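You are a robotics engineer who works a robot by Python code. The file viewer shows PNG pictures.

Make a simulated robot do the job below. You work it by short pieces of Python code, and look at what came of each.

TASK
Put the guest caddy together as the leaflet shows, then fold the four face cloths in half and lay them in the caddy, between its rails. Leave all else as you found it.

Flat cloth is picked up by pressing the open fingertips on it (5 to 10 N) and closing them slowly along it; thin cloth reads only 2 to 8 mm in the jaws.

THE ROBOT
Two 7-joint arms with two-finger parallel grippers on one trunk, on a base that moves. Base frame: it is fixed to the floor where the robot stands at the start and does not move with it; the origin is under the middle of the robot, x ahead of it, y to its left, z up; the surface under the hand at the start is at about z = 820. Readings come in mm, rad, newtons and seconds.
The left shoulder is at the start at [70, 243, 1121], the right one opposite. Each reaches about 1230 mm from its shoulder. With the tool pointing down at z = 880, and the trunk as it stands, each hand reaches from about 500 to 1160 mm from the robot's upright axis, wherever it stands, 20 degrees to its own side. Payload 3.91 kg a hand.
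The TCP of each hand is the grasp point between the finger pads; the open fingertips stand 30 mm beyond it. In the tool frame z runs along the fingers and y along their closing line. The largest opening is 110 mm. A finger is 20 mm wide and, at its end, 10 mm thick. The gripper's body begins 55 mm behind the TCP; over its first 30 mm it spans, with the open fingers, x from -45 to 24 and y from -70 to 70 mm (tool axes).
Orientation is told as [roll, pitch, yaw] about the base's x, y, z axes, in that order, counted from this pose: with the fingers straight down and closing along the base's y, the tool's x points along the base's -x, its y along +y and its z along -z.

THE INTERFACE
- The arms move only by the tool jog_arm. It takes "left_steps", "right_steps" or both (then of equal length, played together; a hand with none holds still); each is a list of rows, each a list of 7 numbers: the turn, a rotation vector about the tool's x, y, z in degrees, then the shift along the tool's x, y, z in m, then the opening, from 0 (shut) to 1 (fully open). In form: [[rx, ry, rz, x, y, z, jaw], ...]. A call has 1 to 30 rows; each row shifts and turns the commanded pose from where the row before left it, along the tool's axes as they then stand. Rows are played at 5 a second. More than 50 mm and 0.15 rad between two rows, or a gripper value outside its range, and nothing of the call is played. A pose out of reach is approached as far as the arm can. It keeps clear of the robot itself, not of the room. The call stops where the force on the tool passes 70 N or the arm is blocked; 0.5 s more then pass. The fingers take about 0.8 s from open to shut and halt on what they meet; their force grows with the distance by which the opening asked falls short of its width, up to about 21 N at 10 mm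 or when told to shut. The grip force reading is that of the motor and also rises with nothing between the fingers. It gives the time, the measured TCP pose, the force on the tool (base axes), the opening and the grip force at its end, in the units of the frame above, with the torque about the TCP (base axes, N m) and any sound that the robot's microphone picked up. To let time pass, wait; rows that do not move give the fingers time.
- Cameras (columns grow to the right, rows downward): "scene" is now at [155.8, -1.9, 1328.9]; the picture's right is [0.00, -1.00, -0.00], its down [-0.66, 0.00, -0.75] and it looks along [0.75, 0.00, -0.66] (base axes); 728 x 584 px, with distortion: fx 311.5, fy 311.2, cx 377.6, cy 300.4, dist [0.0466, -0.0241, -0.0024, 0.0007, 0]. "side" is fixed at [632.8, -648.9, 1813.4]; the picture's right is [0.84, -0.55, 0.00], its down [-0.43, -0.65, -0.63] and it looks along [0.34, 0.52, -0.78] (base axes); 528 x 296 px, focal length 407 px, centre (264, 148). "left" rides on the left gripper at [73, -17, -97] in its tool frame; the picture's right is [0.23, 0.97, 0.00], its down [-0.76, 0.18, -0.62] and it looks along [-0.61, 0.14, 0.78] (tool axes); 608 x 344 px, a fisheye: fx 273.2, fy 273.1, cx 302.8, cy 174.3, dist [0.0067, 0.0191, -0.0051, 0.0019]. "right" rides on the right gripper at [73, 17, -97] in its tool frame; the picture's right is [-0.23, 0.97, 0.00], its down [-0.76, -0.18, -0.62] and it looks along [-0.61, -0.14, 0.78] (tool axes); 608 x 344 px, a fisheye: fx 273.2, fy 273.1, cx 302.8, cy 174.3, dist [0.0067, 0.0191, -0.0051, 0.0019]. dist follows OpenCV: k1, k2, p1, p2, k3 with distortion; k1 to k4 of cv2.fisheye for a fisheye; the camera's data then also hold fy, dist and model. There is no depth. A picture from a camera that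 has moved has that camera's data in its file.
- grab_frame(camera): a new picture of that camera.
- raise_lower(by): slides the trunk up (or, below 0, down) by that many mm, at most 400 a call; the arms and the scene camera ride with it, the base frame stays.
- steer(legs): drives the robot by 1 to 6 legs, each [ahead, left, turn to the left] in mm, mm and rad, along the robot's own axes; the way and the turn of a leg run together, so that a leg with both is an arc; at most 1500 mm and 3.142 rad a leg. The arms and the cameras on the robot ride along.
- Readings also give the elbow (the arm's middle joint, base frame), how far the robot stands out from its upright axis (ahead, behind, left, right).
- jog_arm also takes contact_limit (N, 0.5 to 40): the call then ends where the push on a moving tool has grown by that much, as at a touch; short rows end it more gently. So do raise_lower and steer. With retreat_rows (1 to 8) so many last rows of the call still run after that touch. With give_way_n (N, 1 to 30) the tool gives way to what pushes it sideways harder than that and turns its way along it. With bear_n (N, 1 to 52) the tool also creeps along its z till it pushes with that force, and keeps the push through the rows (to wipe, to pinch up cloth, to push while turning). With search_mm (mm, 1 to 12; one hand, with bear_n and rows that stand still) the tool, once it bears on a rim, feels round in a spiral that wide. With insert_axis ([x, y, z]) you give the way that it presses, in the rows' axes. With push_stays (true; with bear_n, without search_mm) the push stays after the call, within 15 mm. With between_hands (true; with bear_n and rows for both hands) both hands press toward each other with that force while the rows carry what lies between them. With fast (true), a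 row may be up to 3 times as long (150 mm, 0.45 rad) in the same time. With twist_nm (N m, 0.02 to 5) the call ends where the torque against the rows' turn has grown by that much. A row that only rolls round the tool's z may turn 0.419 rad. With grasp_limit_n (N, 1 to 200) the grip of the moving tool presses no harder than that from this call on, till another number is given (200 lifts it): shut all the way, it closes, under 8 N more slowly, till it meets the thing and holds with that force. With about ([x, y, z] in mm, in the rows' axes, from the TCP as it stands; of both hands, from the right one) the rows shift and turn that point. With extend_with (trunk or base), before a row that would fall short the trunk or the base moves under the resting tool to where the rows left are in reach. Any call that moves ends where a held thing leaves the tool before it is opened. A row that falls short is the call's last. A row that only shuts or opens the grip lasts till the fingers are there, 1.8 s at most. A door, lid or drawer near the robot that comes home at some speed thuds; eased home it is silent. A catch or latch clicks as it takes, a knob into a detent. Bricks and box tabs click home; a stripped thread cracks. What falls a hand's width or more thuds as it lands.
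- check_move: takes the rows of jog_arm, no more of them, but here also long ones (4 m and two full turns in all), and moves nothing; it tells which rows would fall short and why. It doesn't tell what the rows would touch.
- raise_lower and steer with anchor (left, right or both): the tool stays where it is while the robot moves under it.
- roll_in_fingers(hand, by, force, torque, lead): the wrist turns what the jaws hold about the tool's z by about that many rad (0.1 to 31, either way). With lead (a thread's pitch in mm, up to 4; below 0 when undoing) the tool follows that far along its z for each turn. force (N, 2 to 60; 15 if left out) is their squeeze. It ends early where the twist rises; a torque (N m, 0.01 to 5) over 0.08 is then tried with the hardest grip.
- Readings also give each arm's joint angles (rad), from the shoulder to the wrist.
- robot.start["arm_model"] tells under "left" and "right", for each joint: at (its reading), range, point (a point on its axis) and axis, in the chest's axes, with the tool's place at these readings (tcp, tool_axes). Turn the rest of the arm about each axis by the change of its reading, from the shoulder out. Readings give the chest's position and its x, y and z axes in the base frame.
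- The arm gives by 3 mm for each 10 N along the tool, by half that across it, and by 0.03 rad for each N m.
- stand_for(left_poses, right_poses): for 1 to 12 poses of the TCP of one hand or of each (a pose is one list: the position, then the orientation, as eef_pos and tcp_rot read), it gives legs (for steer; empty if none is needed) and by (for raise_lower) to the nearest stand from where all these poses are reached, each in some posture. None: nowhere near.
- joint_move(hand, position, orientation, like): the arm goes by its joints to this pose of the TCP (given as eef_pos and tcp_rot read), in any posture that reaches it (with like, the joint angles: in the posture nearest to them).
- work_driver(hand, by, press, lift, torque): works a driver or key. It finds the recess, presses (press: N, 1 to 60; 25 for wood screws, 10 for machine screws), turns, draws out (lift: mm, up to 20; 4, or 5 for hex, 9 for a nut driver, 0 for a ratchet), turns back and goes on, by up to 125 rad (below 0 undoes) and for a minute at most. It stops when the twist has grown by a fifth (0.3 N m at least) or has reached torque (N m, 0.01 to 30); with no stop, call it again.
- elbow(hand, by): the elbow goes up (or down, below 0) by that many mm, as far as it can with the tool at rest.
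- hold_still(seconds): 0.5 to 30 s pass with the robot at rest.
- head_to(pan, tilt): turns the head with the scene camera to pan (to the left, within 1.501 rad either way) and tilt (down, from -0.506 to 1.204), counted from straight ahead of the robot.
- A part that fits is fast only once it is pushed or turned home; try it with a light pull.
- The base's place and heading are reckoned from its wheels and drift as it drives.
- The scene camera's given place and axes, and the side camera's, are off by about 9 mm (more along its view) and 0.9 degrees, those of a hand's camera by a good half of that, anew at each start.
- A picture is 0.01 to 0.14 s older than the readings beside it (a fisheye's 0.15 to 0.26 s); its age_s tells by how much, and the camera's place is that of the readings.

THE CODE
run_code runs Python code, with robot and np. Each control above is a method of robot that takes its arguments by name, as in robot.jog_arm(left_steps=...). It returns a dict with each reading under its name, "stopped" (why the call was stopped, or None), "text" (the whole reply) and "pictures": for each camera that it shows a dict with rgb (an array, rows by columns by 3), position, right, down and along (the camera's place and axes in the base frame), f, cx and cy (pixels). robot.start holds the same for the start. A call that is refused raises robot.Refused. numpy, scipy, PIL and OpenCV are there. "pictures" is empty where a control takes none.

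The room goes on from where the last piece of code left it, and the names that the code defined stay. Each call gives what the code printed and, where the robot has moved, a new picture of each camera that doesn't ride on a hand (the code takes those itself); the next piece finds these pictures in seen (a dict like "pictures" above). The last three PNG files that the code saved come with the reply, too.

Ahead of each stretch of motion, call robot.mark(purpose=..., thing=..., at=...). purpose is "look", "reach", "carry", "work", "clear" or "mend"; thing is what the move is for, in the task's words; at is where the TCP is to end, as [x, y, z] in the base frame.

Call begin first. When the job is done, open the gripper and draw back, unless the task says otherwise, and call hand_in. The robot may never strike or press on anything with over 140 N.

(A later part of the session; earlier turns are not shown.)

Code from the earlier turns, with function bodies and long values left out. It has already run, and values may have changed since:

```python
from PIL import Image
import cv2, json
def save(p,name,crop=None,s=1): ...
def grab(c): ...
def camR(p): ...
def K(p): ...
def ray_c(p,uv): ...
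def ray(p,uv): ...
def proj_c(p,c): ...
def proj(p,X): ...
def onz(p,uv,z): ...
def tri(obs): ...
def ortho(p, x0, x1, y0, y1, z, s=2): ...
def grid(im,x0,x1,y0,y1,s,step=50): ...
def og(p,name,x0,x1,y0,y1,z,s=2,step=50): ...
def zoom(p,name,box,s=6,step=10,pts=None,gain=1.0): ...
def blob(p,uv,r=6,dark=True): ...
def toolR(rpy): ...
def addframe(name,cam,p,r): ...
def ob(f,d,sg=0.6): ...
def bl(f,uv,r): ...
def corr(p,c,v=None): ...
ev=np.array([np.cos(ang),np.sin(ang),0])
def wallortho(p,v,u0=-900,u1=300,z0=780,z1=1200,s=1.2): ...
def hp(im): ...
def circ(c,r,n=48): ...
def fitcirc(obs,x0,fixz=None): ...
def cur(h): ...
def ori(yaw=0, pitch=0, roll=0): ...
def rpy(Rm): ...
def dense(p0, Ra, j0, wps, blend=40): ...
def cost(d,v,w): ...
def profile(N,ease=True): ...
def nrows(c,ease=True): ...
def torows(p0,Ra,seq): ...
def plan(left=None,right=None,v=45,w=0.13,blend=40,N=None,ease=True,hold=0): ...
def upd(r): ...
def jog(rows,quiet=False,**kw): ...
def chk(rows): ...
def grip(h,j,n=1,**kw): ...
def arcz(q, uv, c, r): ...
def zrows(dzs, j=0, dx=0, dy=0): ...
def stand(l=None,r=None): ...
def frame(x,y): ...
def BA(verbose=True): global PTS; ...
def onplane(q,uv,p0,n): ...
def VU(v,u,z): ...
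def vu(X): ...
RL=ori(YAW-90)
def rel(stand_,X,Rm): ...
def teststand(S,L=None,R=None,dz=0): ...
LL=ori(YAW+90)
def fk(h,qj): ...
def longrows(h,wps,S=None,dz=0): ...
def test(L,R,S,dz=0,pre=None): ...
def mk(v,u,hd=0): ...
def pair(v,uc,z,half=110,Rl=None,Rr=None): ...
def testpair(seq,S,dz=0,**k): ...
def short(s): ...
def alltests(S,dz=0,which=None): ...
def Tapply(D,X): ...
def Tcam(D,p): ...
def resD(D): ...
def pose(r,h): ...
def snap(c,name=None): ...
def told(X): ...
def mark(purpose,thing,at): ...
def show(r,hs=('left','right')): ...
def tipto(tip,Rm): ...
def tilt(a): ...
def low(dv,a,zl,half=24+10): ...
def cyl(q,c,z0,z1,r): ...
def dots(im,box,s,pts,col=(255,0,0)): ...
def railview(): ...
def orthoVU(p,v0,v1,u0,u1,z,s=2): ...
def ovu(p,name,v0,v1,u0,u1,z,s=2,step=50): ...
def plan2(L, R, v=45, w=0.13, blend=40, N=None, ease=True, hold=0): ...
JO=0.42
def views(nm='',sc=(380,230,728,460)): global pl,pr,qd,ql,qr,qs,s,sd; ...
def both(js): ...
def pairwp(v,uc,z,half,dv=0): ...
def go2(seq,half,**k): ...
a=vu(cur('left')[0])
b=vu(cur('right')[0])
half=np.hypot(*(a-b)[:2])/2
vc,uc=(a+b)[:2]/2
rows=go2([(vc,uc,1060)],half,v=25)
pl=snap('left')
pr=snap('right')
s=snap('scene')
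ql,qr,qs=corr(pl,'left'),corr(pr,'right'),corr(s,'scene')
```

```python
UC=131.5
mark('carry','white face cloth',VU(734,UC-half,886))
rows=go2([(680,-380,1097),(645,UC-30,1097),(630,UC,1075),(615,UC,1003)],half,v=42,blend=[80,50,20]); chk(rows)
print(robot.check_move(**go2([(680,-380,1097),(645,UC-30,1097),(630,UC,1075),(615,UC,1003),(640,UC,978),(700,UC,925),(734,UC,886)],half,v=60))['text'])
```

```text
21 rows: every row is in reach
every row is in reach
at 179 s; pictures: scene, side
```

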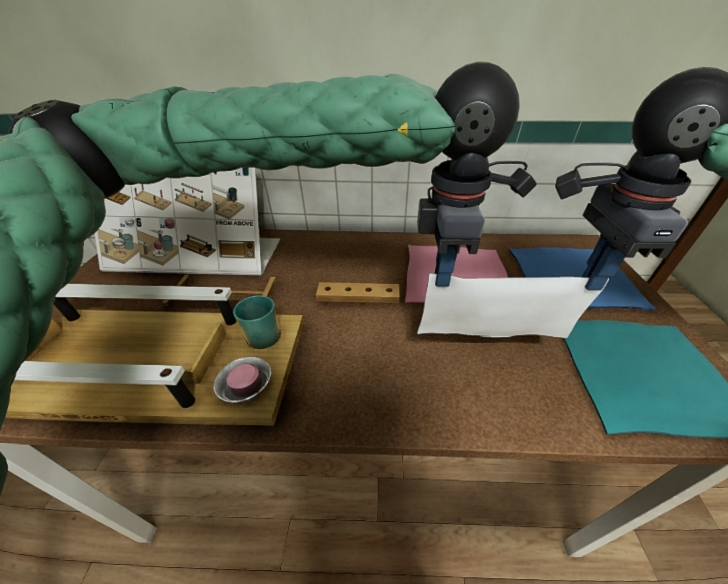

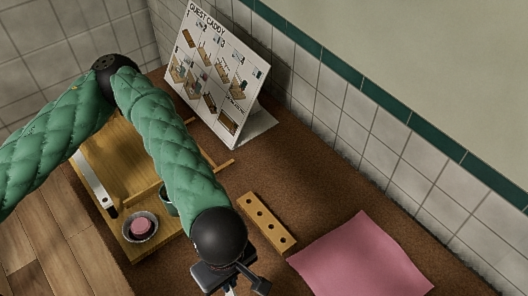

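```python
r=jog(rows)
views(sc=(0,200,330,440))
```

```text
left vuz [ 616.3  242.8 1000.4] rpy [-0.11  0.   95.07] F [0.3, -0.9, -0.1]  T [0.0, 0.02, -0.03] gap 4.6 21.3 elb [109.0, 449.0, 1124.0]
right vuz [ 614.6   20.1 1005. ] rpy [  0.     0.   -85.01] F [-0.2, 0.9, 0.1]  T [-0.01, -0.04, -0.01] gap 4.6 19.1 elb [753.0, -395.0, 1294.0]
t 183.9 stopped: None
at 186 s; pictures: scene, side, a.png, b.png
```

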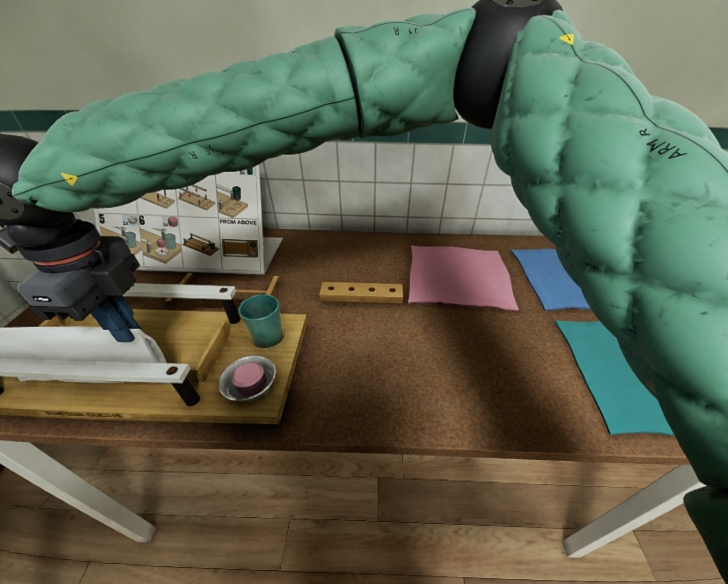

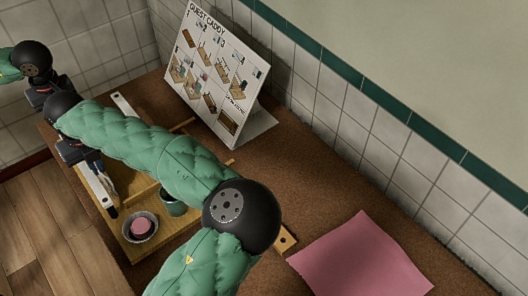

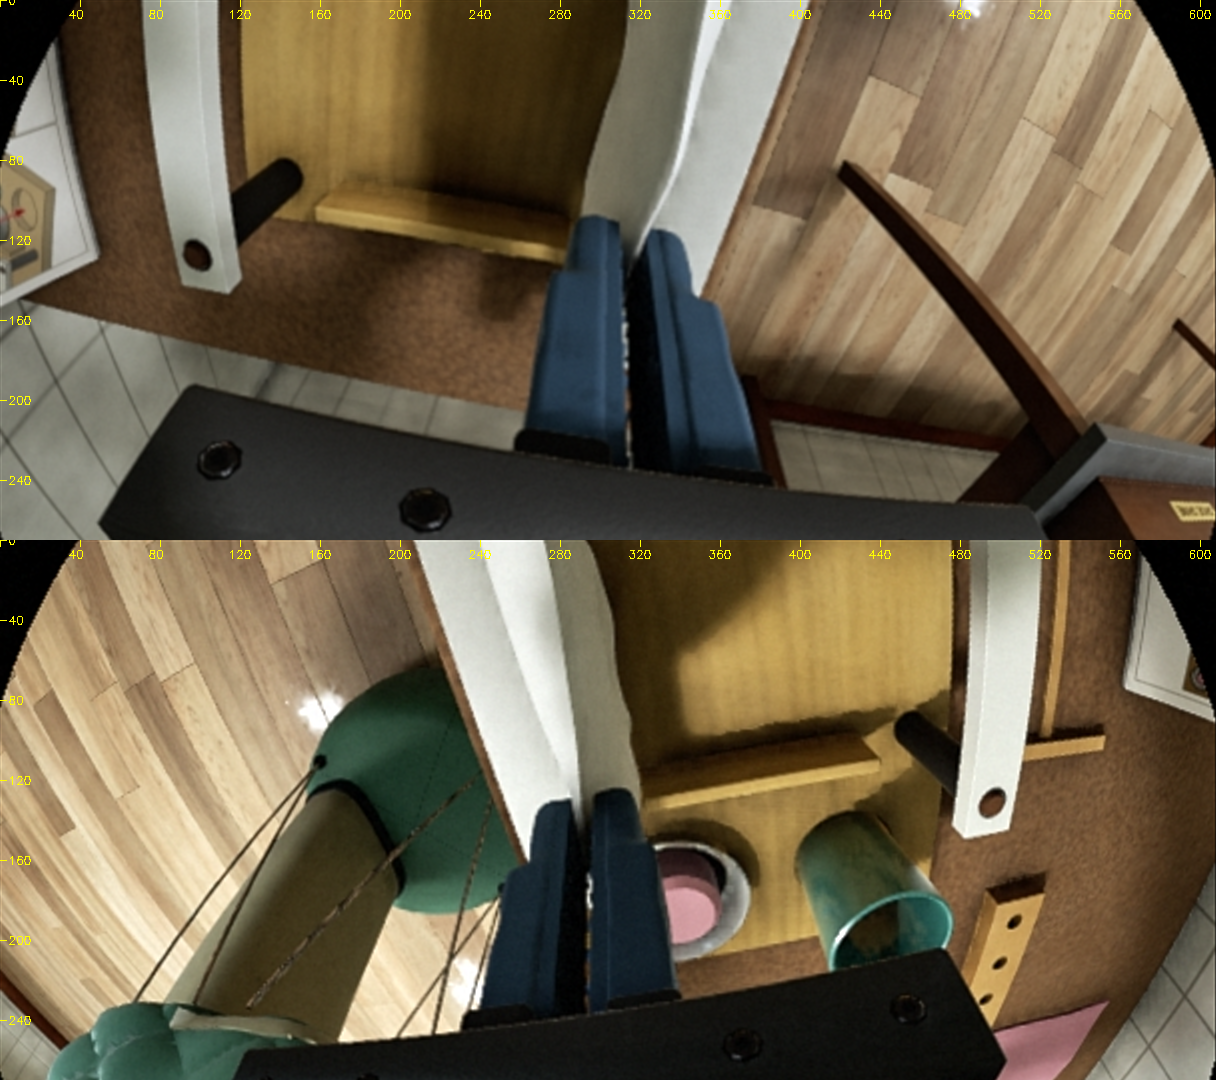

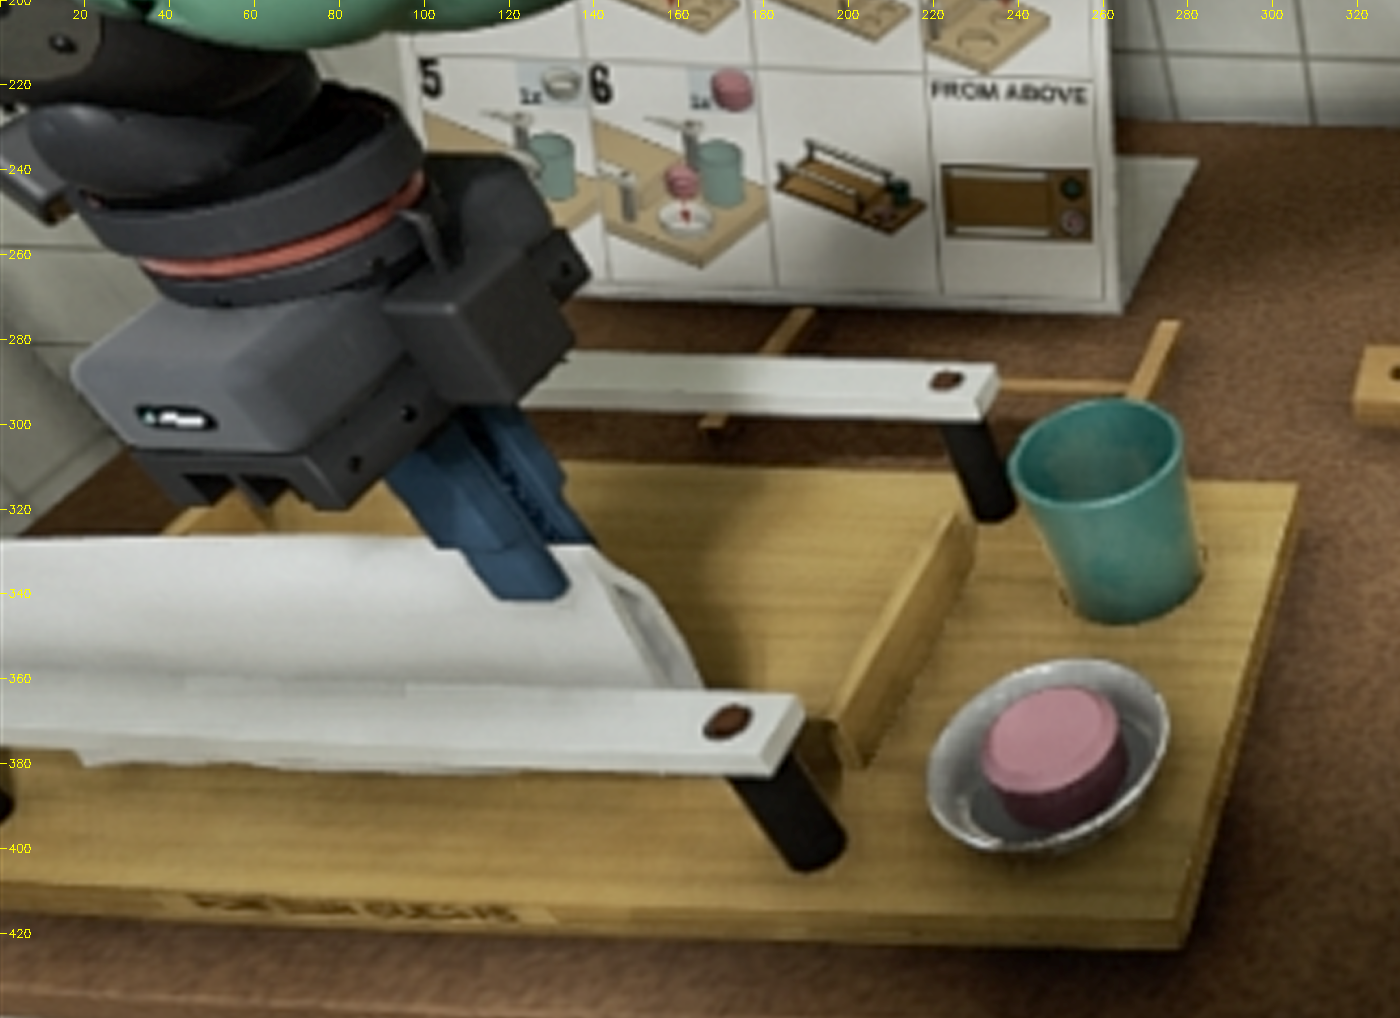

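```python
rows=go2([(619,UC,993),(642,UC,978),(702,UC,925),(734,UC,886)],half,v=15,blend=[5,15,20]); r=jog(rows)
views(sc=(0,200,330,440))
```

```text
left vuz [734.  242.1 886.6] rpy [ 0.11  0.11 95.01] F [-0.5, -0.6, 2.2]  T [0.02, 0.07, -0.01] gap 4.6 20.9 elb [222.0, 461.0, 1113.0]
right vuz [734.7  20.3 888.4] rpy [  0.11   0.17 -85.12] F [0.7, -0.1, 5.6]  T [0.1, -0.11, -0.02] gap 4.6 19.6 elb [775.0, -397.0, 1217.0]
t 188.9 stopped: None
at 189 s; pictures: scene, side, a.png, b.png
```

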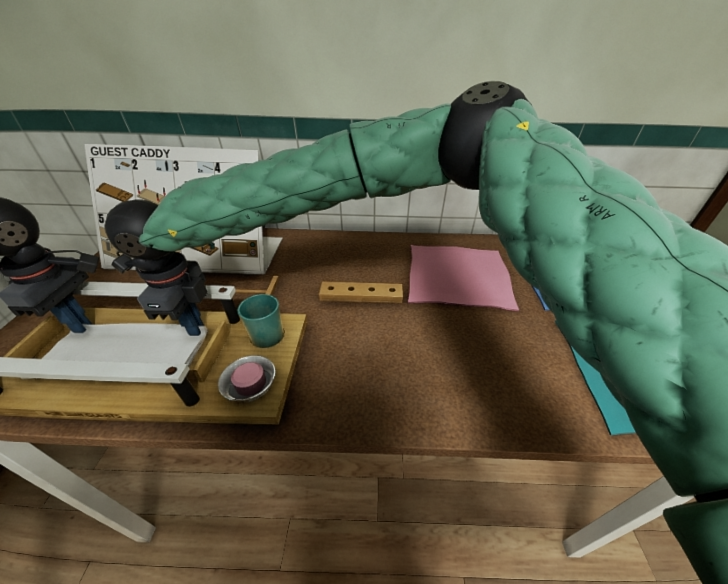

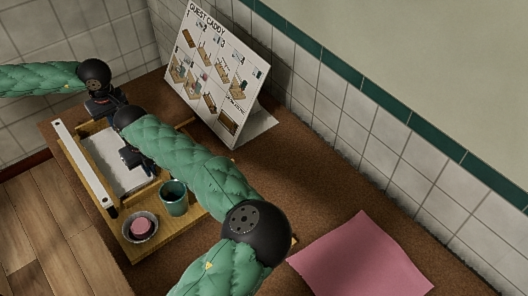

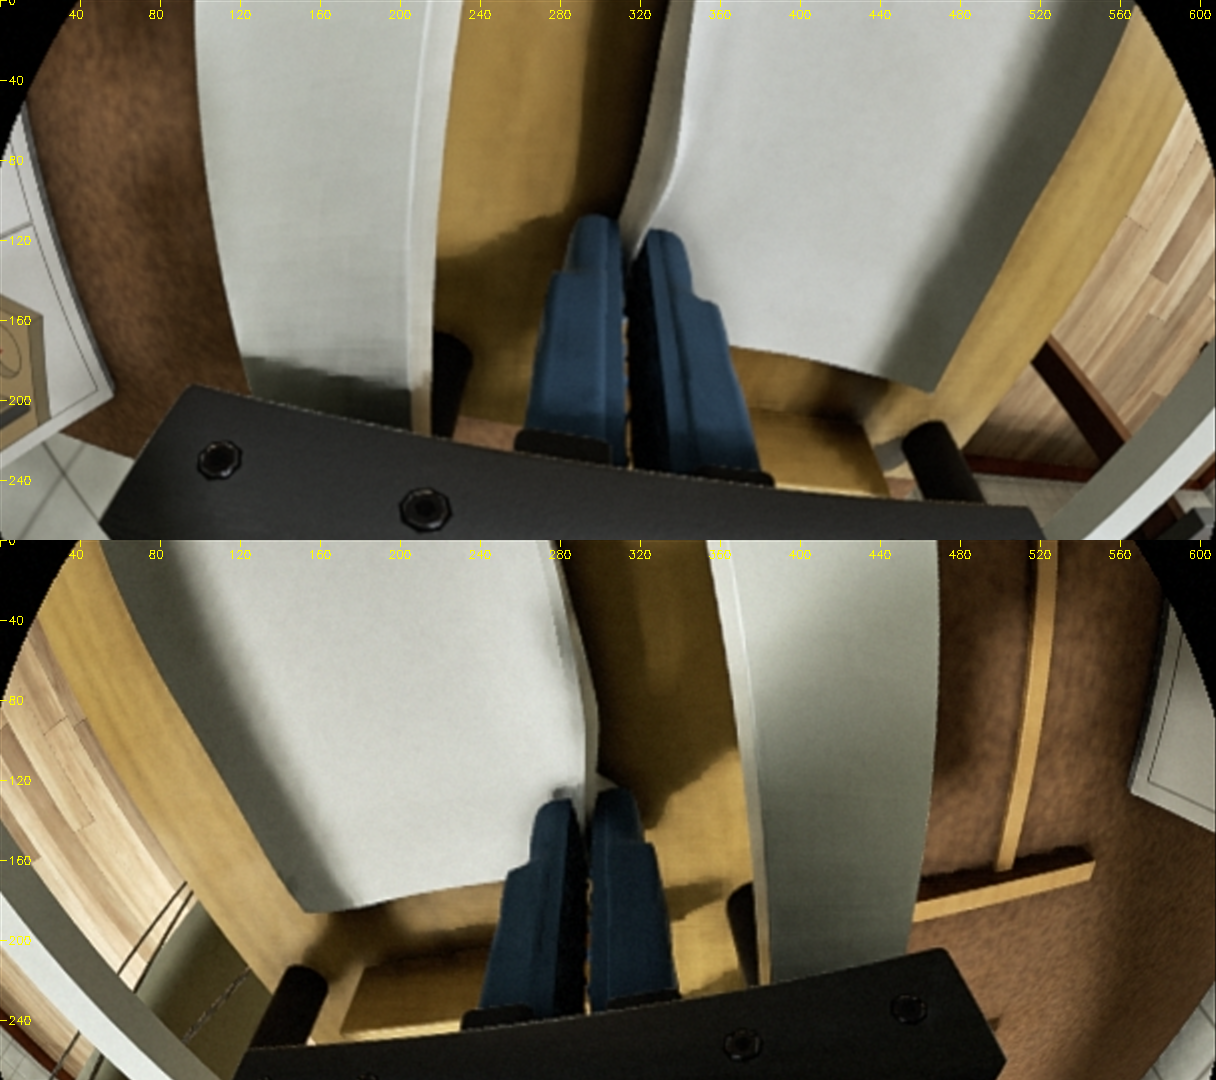

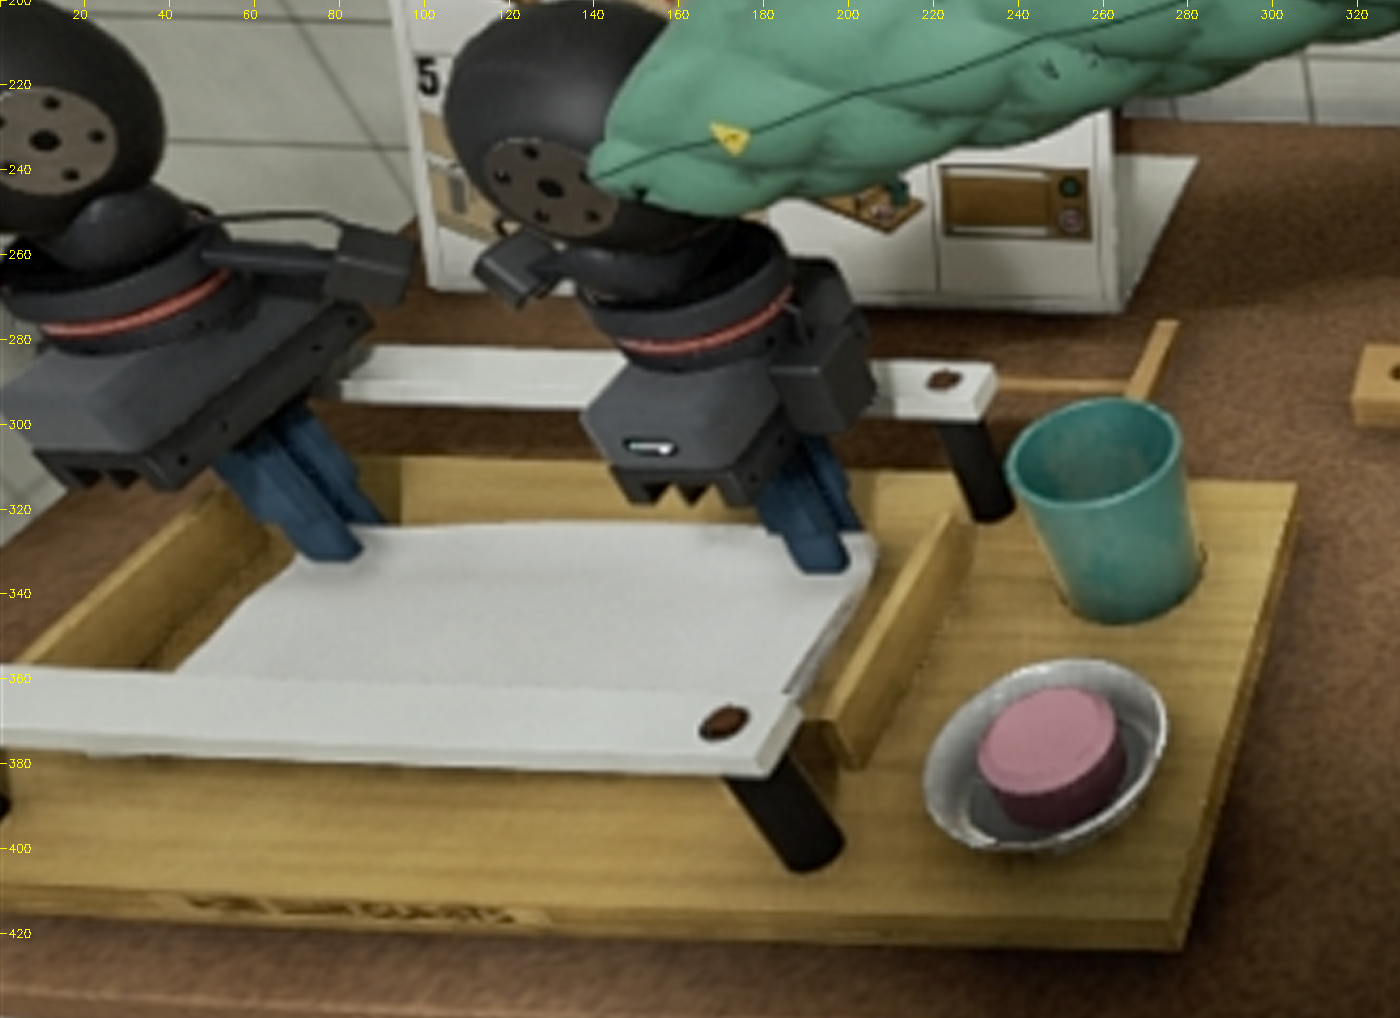

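```python
mark('clear','white face cloth',VU(734,UC-half,990))
r=jog({h+'_steps':zrows([-5],j=0.0)+zrows([0],j=0.22) for h in('left','right')})
def wp2(seq,half,j):
    return [(VU(v,u+half,z),LL,j) for v,u,z in seq],[(VU(v,u-half,z),RL,j) for v,u,z in seq]
r=jog(plan2(*wp2([(734,UC,930),(725,UC,990)],half,0.22),v=30))
views(sc=(0,200,330,440))
```

```text
left vuz [734.3 242.4 890.3] rpy [ 0.23  0.17 95.01] F [0.1, -0.3, 0.2]  T [0.04, 0.01, 0.0] gap 24.6 0.1 elb [222.0, 461.0, 1113.0]
right vuz [734.6  19.6 890.8] rpy [ -0.11   0.   -84.61] F [-0.2, -0.2, 0.3]  T [0.03, -0.04, 0.0] gap 24.6 0.0 elb [775.0, -398.0, 1218.0]
t 194.2 stopped: None 
left vuz [725.1 243.  990.3] rpy [ 0.23  0.17 95.01] F [0.1, -0.4, 0.0]  T [0.06, 0.0, 0.0] gap 24.6 0.0 elb [216.0, 461.0, 1121.0]
right vuz [724.6  20.4 990.1] rpy [ -0.17  -0.11 -85.12] F [-0.3, -0.2, 0.2]  T [0.04, -0.04, 0.0] gap 24.6 0.0 elb [766.0, -409.0, 1268.0]
t 196.0 stopped: None
at 196 s; pictures: scene, side, a.png, b.png
```

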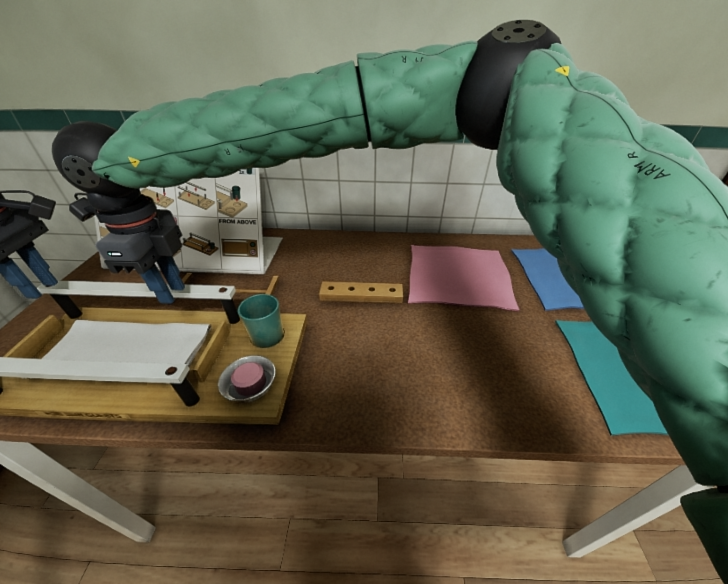

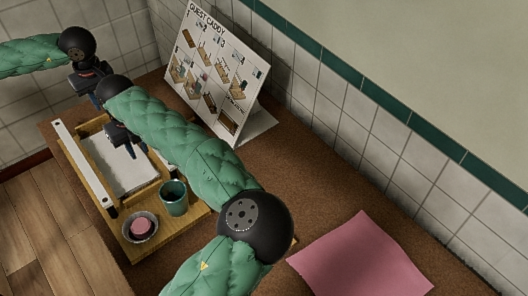

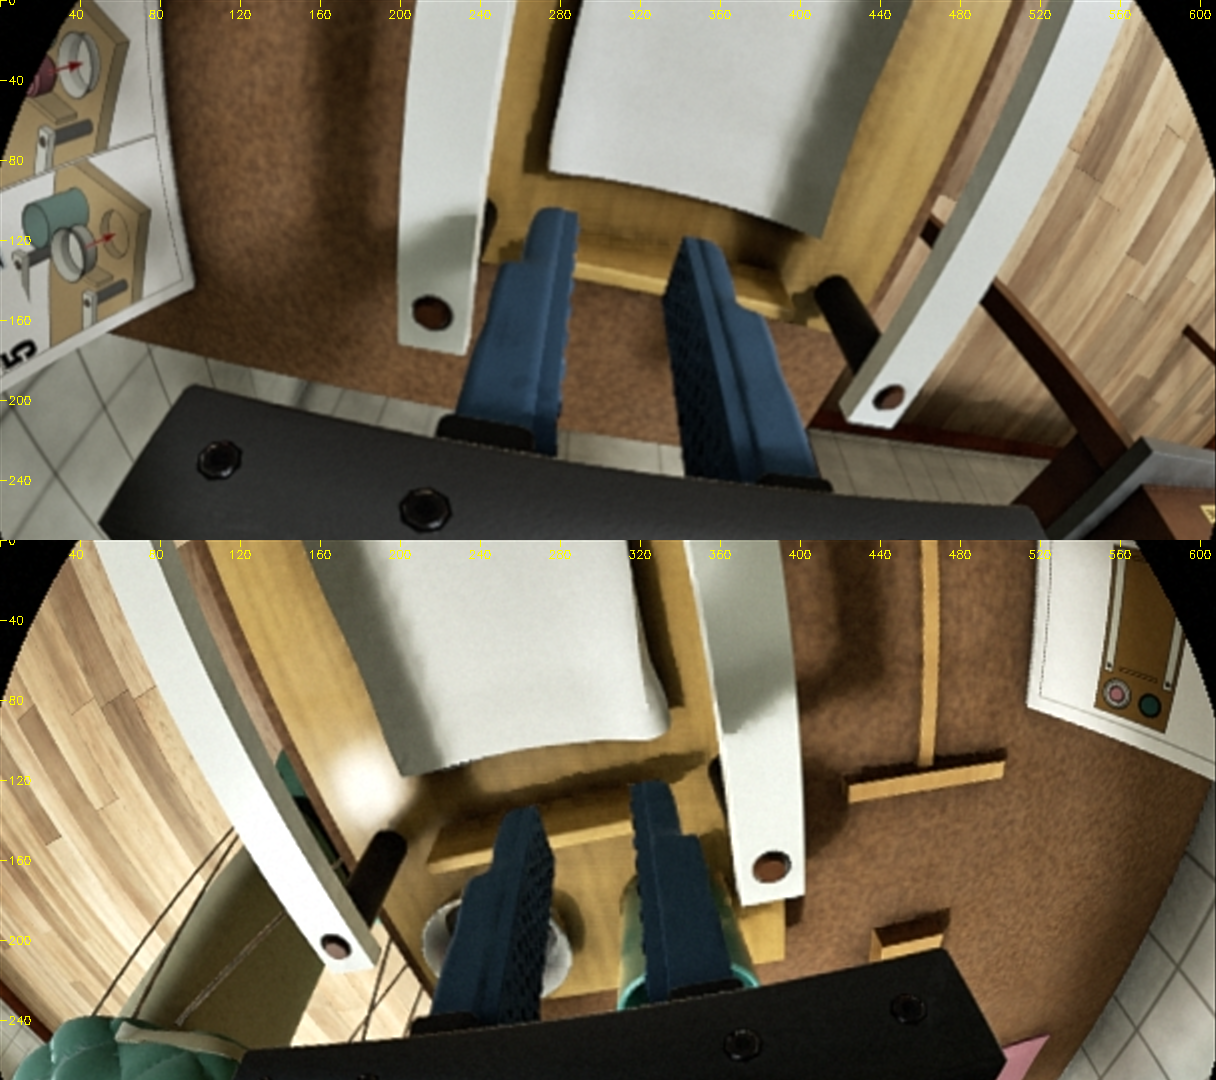

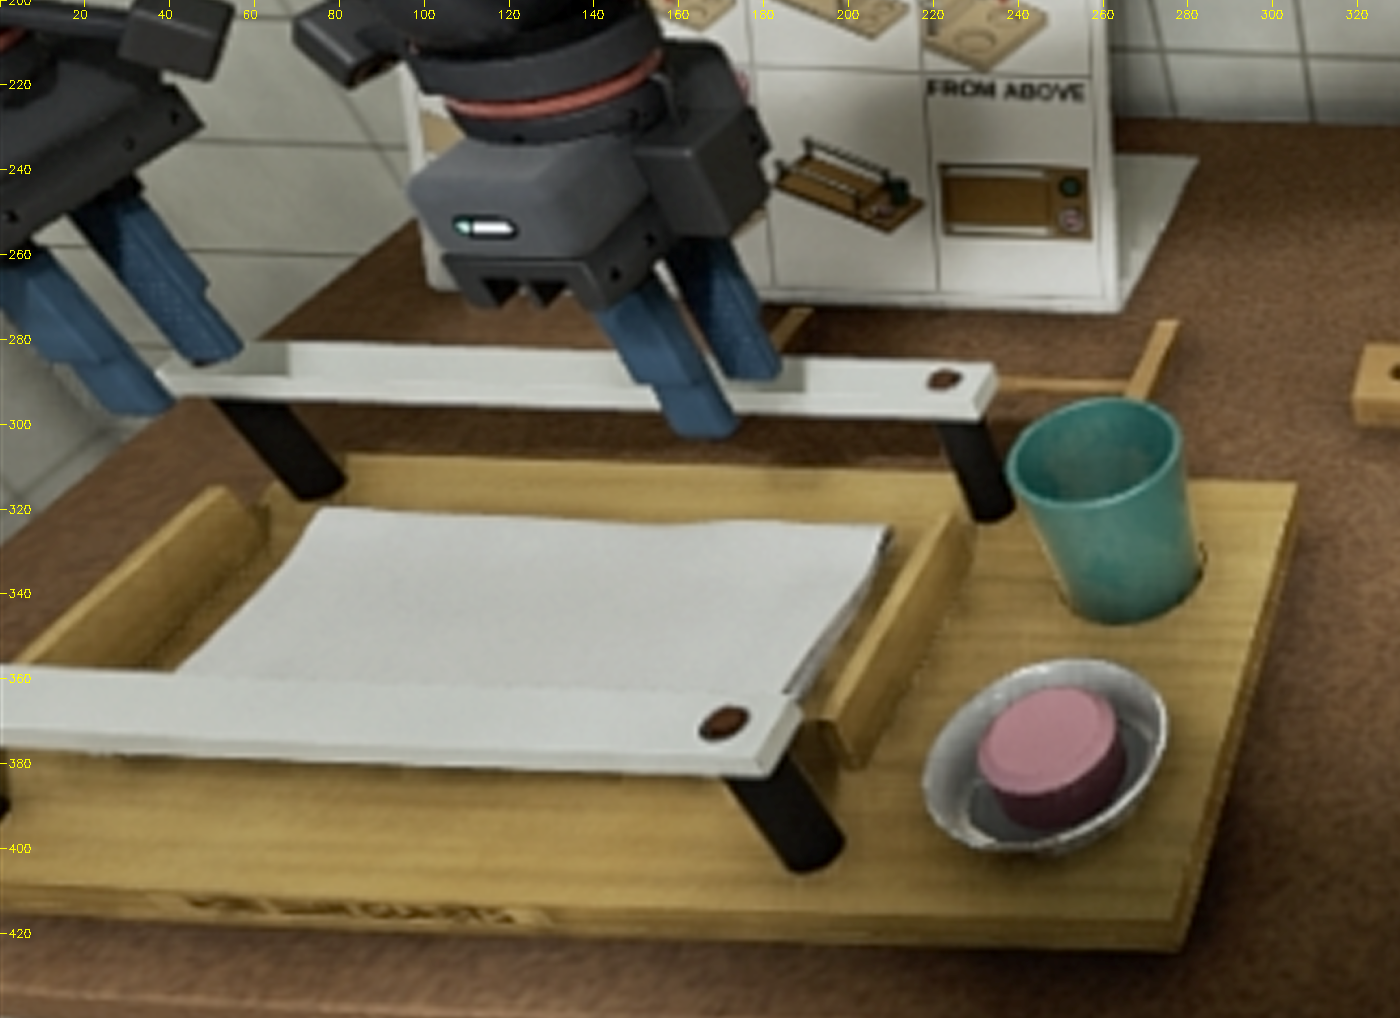

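```python
print('far-left',tri([(ql,(275,85.5)),(qs,(75.5,319.5))]),'far-right',tri([(qr,(333,97)),(qs,(209.5,324.3))]))
for z in(851,856): print(z,[vu(x)[:2] for x in onz(ql,[(275,85.5),(410.5,118),(290,2),(455,2)],z)],[vu(x)[:2] for x in onz(qr,[(333,97),(201,117.5),(314,2),(154,2)],z)])
a=ovu(ql,None,560,810,150,320,853,4); b=ovu(qr,None,560,810,-50,120,853,4)
Image.fromarray(np.hstack([a,b])).save('a.png')
```

```text
far-left (array([724.23, 326.45, 863.23]), [array([-0., -0.]), array([-0.,  0.])]) far-right (array([748.32,  65.18, 861.37]), [array([-1.3, -0.7]), array([ 0.5, -0.5])])
851 [array([750.38, 266.26]), array([617.75, 265.95]), array([752.59, 192.35]), array([621.06, 148.03])] [array([752.39,  -6.13]), array([620.78,   5.41]), array([753.7,  82.9]), array([621.4 , 127.96])]
856 [array([750.26, 264.36]), array([620.53, 264.06]), array([752.42, 192.07]), array([623.76, 148.72])] [array([752.27,  -4.  ]), array([623.42,   7.3 ]), array([753.55,  83.17]), array([624.03, 127.29])]
at 196 s; pictures: a.png
```

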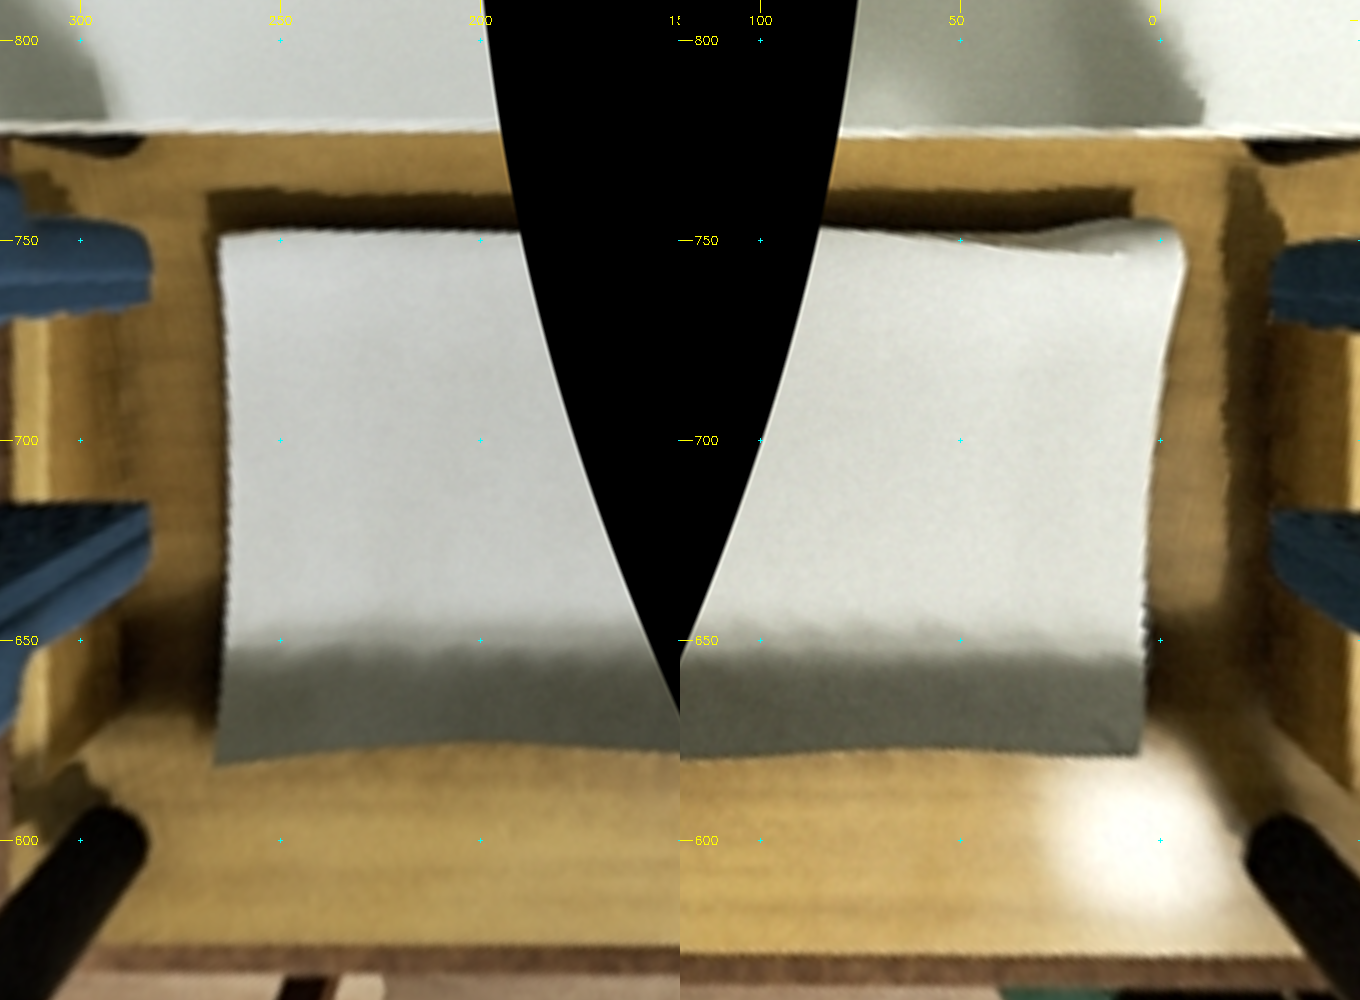

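```python
def pairR(Lp,Rp):
    d=VU(*Lp,0)-VU(*Rp,0); d/=np.linalg.norm(d); zz=np.array([0,0,-1.])
    return np.c_[-d,np.cross(zz,-d),zz],np.c_[d,np.cross(zz,d),zz]
def hover(Lp,Rp,name,via):
    RLh,RRh=pairR(Lp,Rp); mark('reach',name,VU(*Rp,853))
    L,R=wp2(via,half,JO)
    rows=plan2(L+[(VU(*Lp,930),RLh,JO),(VU(*Lp,895),)],R+[(VU(*Rp,930),RRh,JO),(VU(*Rp,895),)],blend=[90]*len(via)+[25]); chk(rows)
    return rows
GL,GR=(700.5,-750),(690.5,-973)
print(np.degrees(rpy(pairR(GL,GR)[0])),np.degrees(rpy(pairR(GL,GR)[1])))
rows=hover(GL,GR,'green face cloth',[(710,-400,1005)])
```

```text
[ 0.    0.   92.47] [  0.     0.   -87.53]
25 rows: every row is in reach
at 196 s; pictures: scene, side
```

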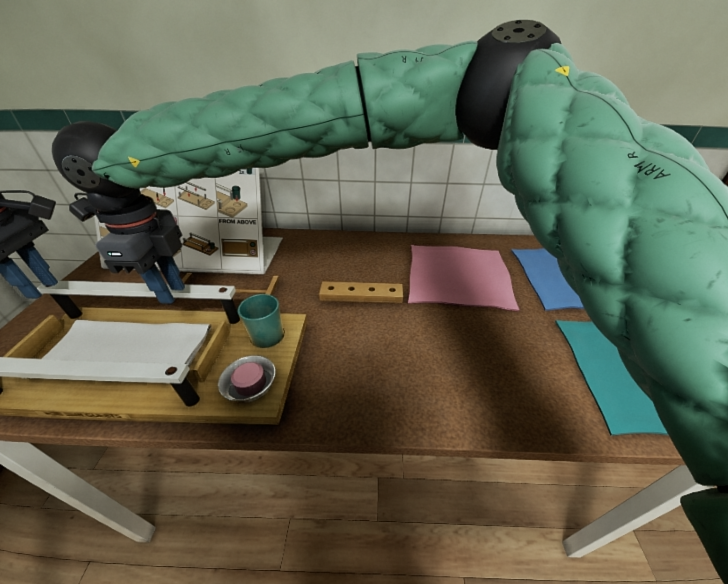

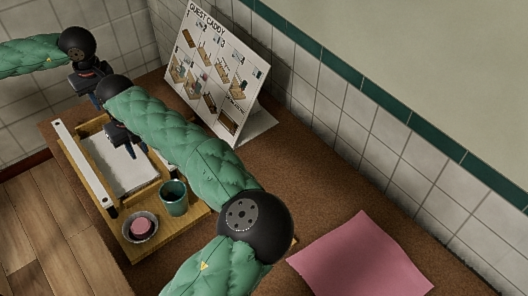

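```python
r=jog(rows)
def clothview(v0,v1,u0,u1,z=823.5,s_=3):
    global pl,pr,s,ql,qr,qs
    pl=snap('left'); pr=snap('right'); s=snap('scene'); ql,qr,qs=corr(pl,'left'),corr(pr,'right'),corr(s,'scene')
    um=(u0+u1)/2
    im=np.hstack([orthoVU(ql,v0,v1,um,u1,z,s_),orthoVU(qr,v0,v1,u0,um,z,s_)])
    im=np.clip(255*(im/255.)**(1/1.3),0,255).astype(np.uint8)
    im=grid(np.ascontiguousarray(im),v0,v1,u0,u1,s_,20)
    for h in('left','right'):
        a=vu(cur(h)[0]); cv2.drawMarker(im,(int((u1-a[1])*s_),int((v1-a[0])*s_)),(255,0,0),cv2.MARKER_CROSS,14,2)
    Image.fromarray(im).save('a.png')
clothview(535,855,-1020,-700)
zoom(s,'b.png',(0,270,320,440),4,gain=1.2)
```

```text
left vuz [ 699.9 -748.4  892.7] rpy [-0.4  -0.29 92.49] F [0.2, -0.3, 0.0]  T [0.04, 0.02, 0.01] gap 44.6 0.2 elb [757.0, -172.0, 1098.0]
right vuz [ 690.3 -971.7  890.9] rpy [  0.29   0.52 -87.42] F [-0.2, -0.1, 0.1]  T [0.01, -0.04, 0.0] gap 44.6 0.0 elb [306.0, -1104.0, 1096.0]
t 202.2 stopped: None
at 202 s; pictures: scene, side, a.png, b.png
```

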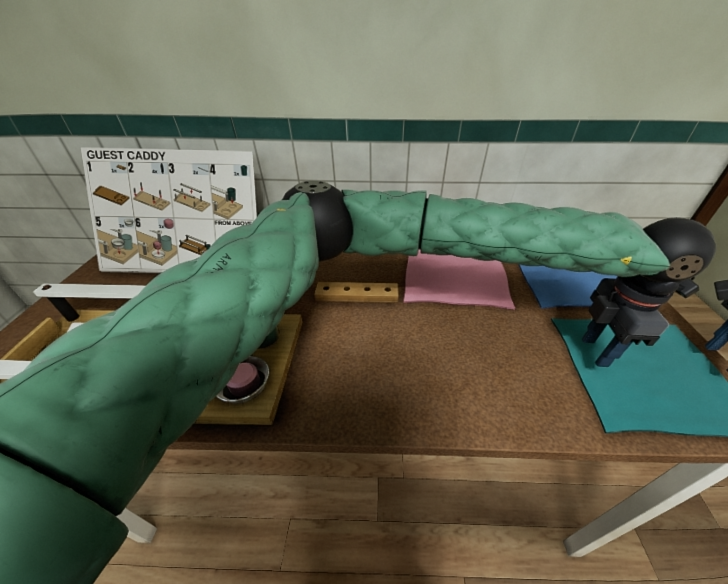

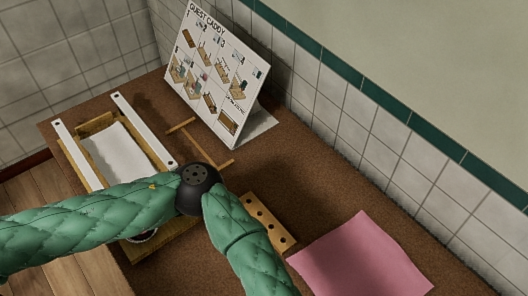

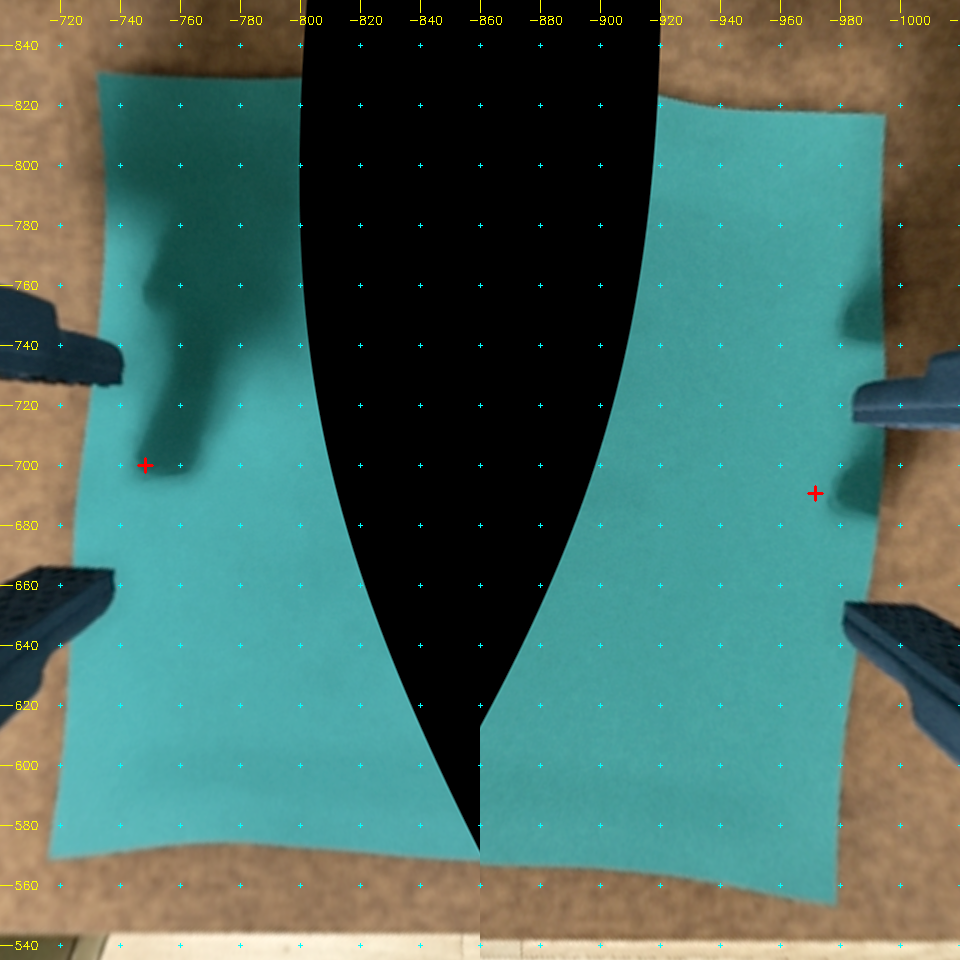

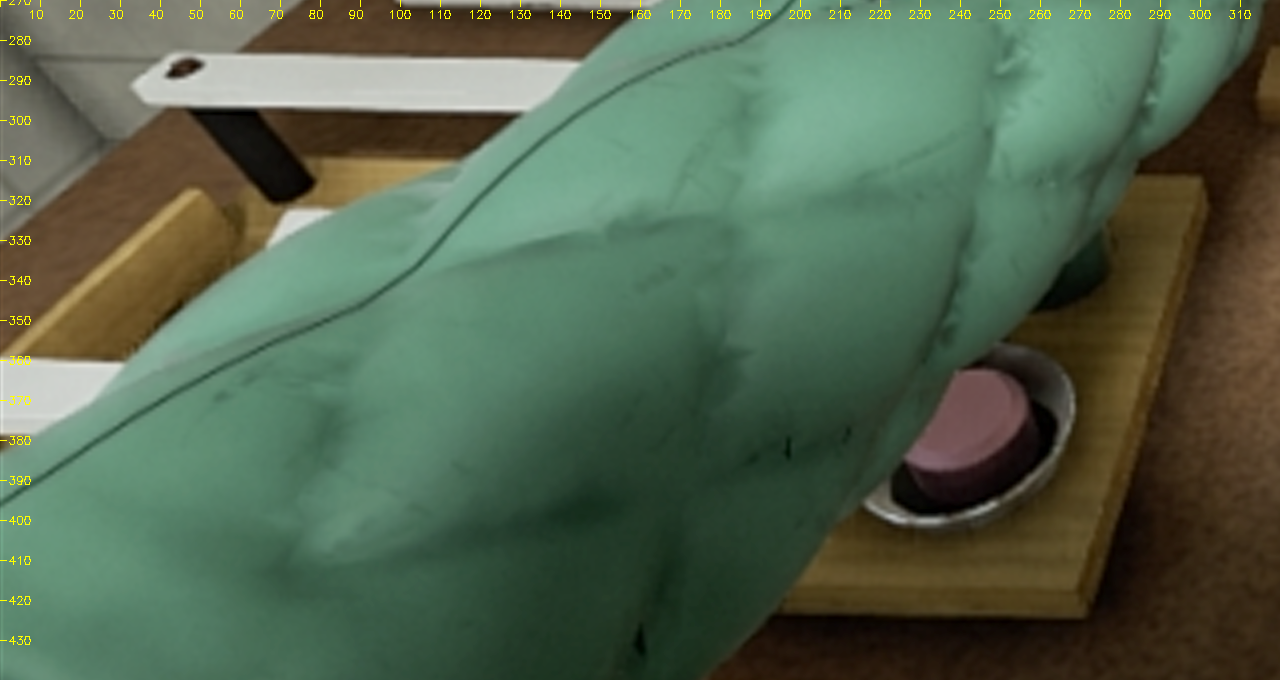

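```python
def pinch(Lp,Rp):
    RLh,RRh=pairR(Lp,Rp)
    jog(plan2([(VU(*Lp,855),RLh)],[(VU(*Rp,855),RRh)],v=22),quiet=True)
    r=jog(both([JO]*3+[0.37,0.32,0.27,0.22,0.17,0.12,0.0]),bear_n=7)
    return r
r=pinch((701.5,-749),(687.7,-971.5))
clothview(535,855,-1020,-700)
```

```text
left vuz [ 700.9 -750.6  853.4] rpy [-0.11  0.   91.46] F [0.7, 0.8, 6.8] [0.58, 0.61, 6.62] T [0.08, -0.02, 0.0] gap 7.5 3.8 elb [756.0, -175.0, 1076.0]
right vuz [ 687.9 -971.1  853.2] rpy [ -0.11  -0.11 -88.73] F [-0.9, -1.3, 6.9] [-0.65, -0.91, 6.63] T [0.01, -0.05, -0.01] gap 7.7 5.1 elb [309.0, -1104.0, 1098.0]
t 211.7 stopped: None
at 212 s; pictures: scene, side, a.png
```

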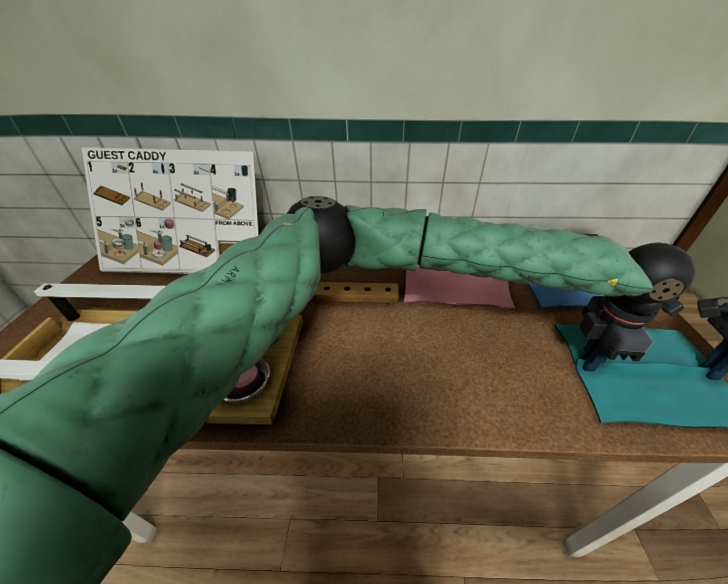

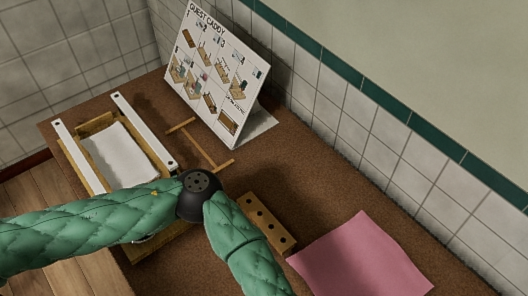

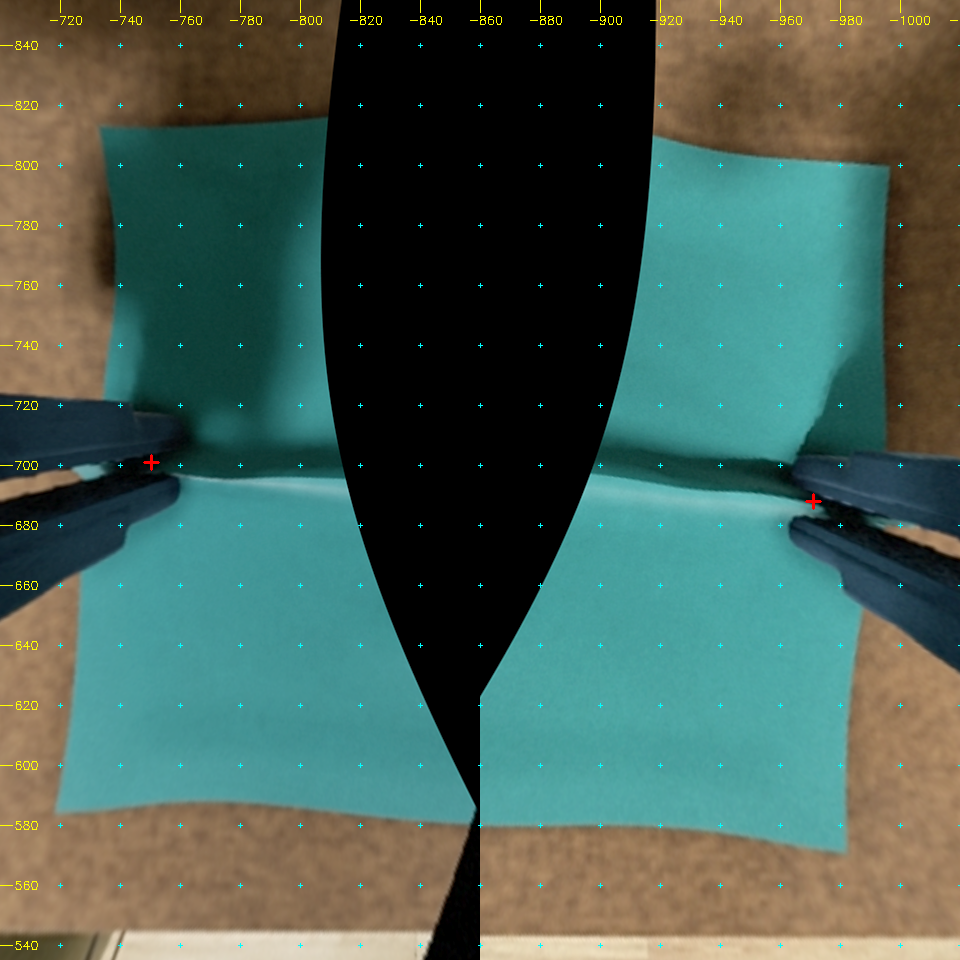

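```python
def lift(name):
    global half
    a=vu(cur('left')[0]); b=vu(cur('right')[0]); half=np.hypot(*(a-b)[:2])/2
    mark('work',name,VU(b[0],b[1],1040))
    r=jog(plan2([(VU(a[0],a[1],1040),None,0.0)],[(VU(b[0],b[1],1040),None,0.0)],v=25))
    return all(2.5<r[h+'_finger_gap']<9 for h in('left','right'))
ok=lift('green face cloth'); print(ok,half)
if ok:
    mark('carry','green face cloth',VU(634,UC-half,898))
    rows=go2([(700,-500,1100),(715,UC-30,1103),(732,UC,1078),(751,UC,1021)],half,v=44,blend=[100,50,20]); chk(rows)
    r=jog(rows)
    views(sc=(0,200,330,440))
```

```text
left vuz [ 701.2 -749.7 1037. ] rpy [ 0.    0.   91.46] F [0.1, -0.9, 0.0]  T [0.03, 0.02, 0.0] gap 6.7 2.5 elb [754.0, -174.0, 1176.0]
right vuz [ 686.5 -970.8 1037.1] rpy [ -0.11   0.   -88.62] F [-0.2, 0.4, 0.0]  T [0.03, -0.02, 0.0] gap 6.7 2.7 elb [321.0, -1103.0, 1112.0]
t 214.7 stopped: None 
True 110.45868005729565
27 rows: every row is in reach
left vuz [ 753.7  241.6 1018. ] rpy [ 0.11  0.29 94.9 ] F [0.2, -0.5, 0.0]  T [-0.03, 0.03, 0.0] gap 6.7 2.5 elb [248.0, 461.0, 1124.0]
right vuz [ 753.9   20.3 1016. ] rpy [  0.17  -0.4  -85.01] F [-0.4, 0.3, 0.1]  T [0.04, -0.04, -0.01] gap 6.7 2.6 elb [761.0, -409.0, 1287.0]
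t 221.8 stopped: None
at 223 s; pictures: scene, side, a.png, b.png
```

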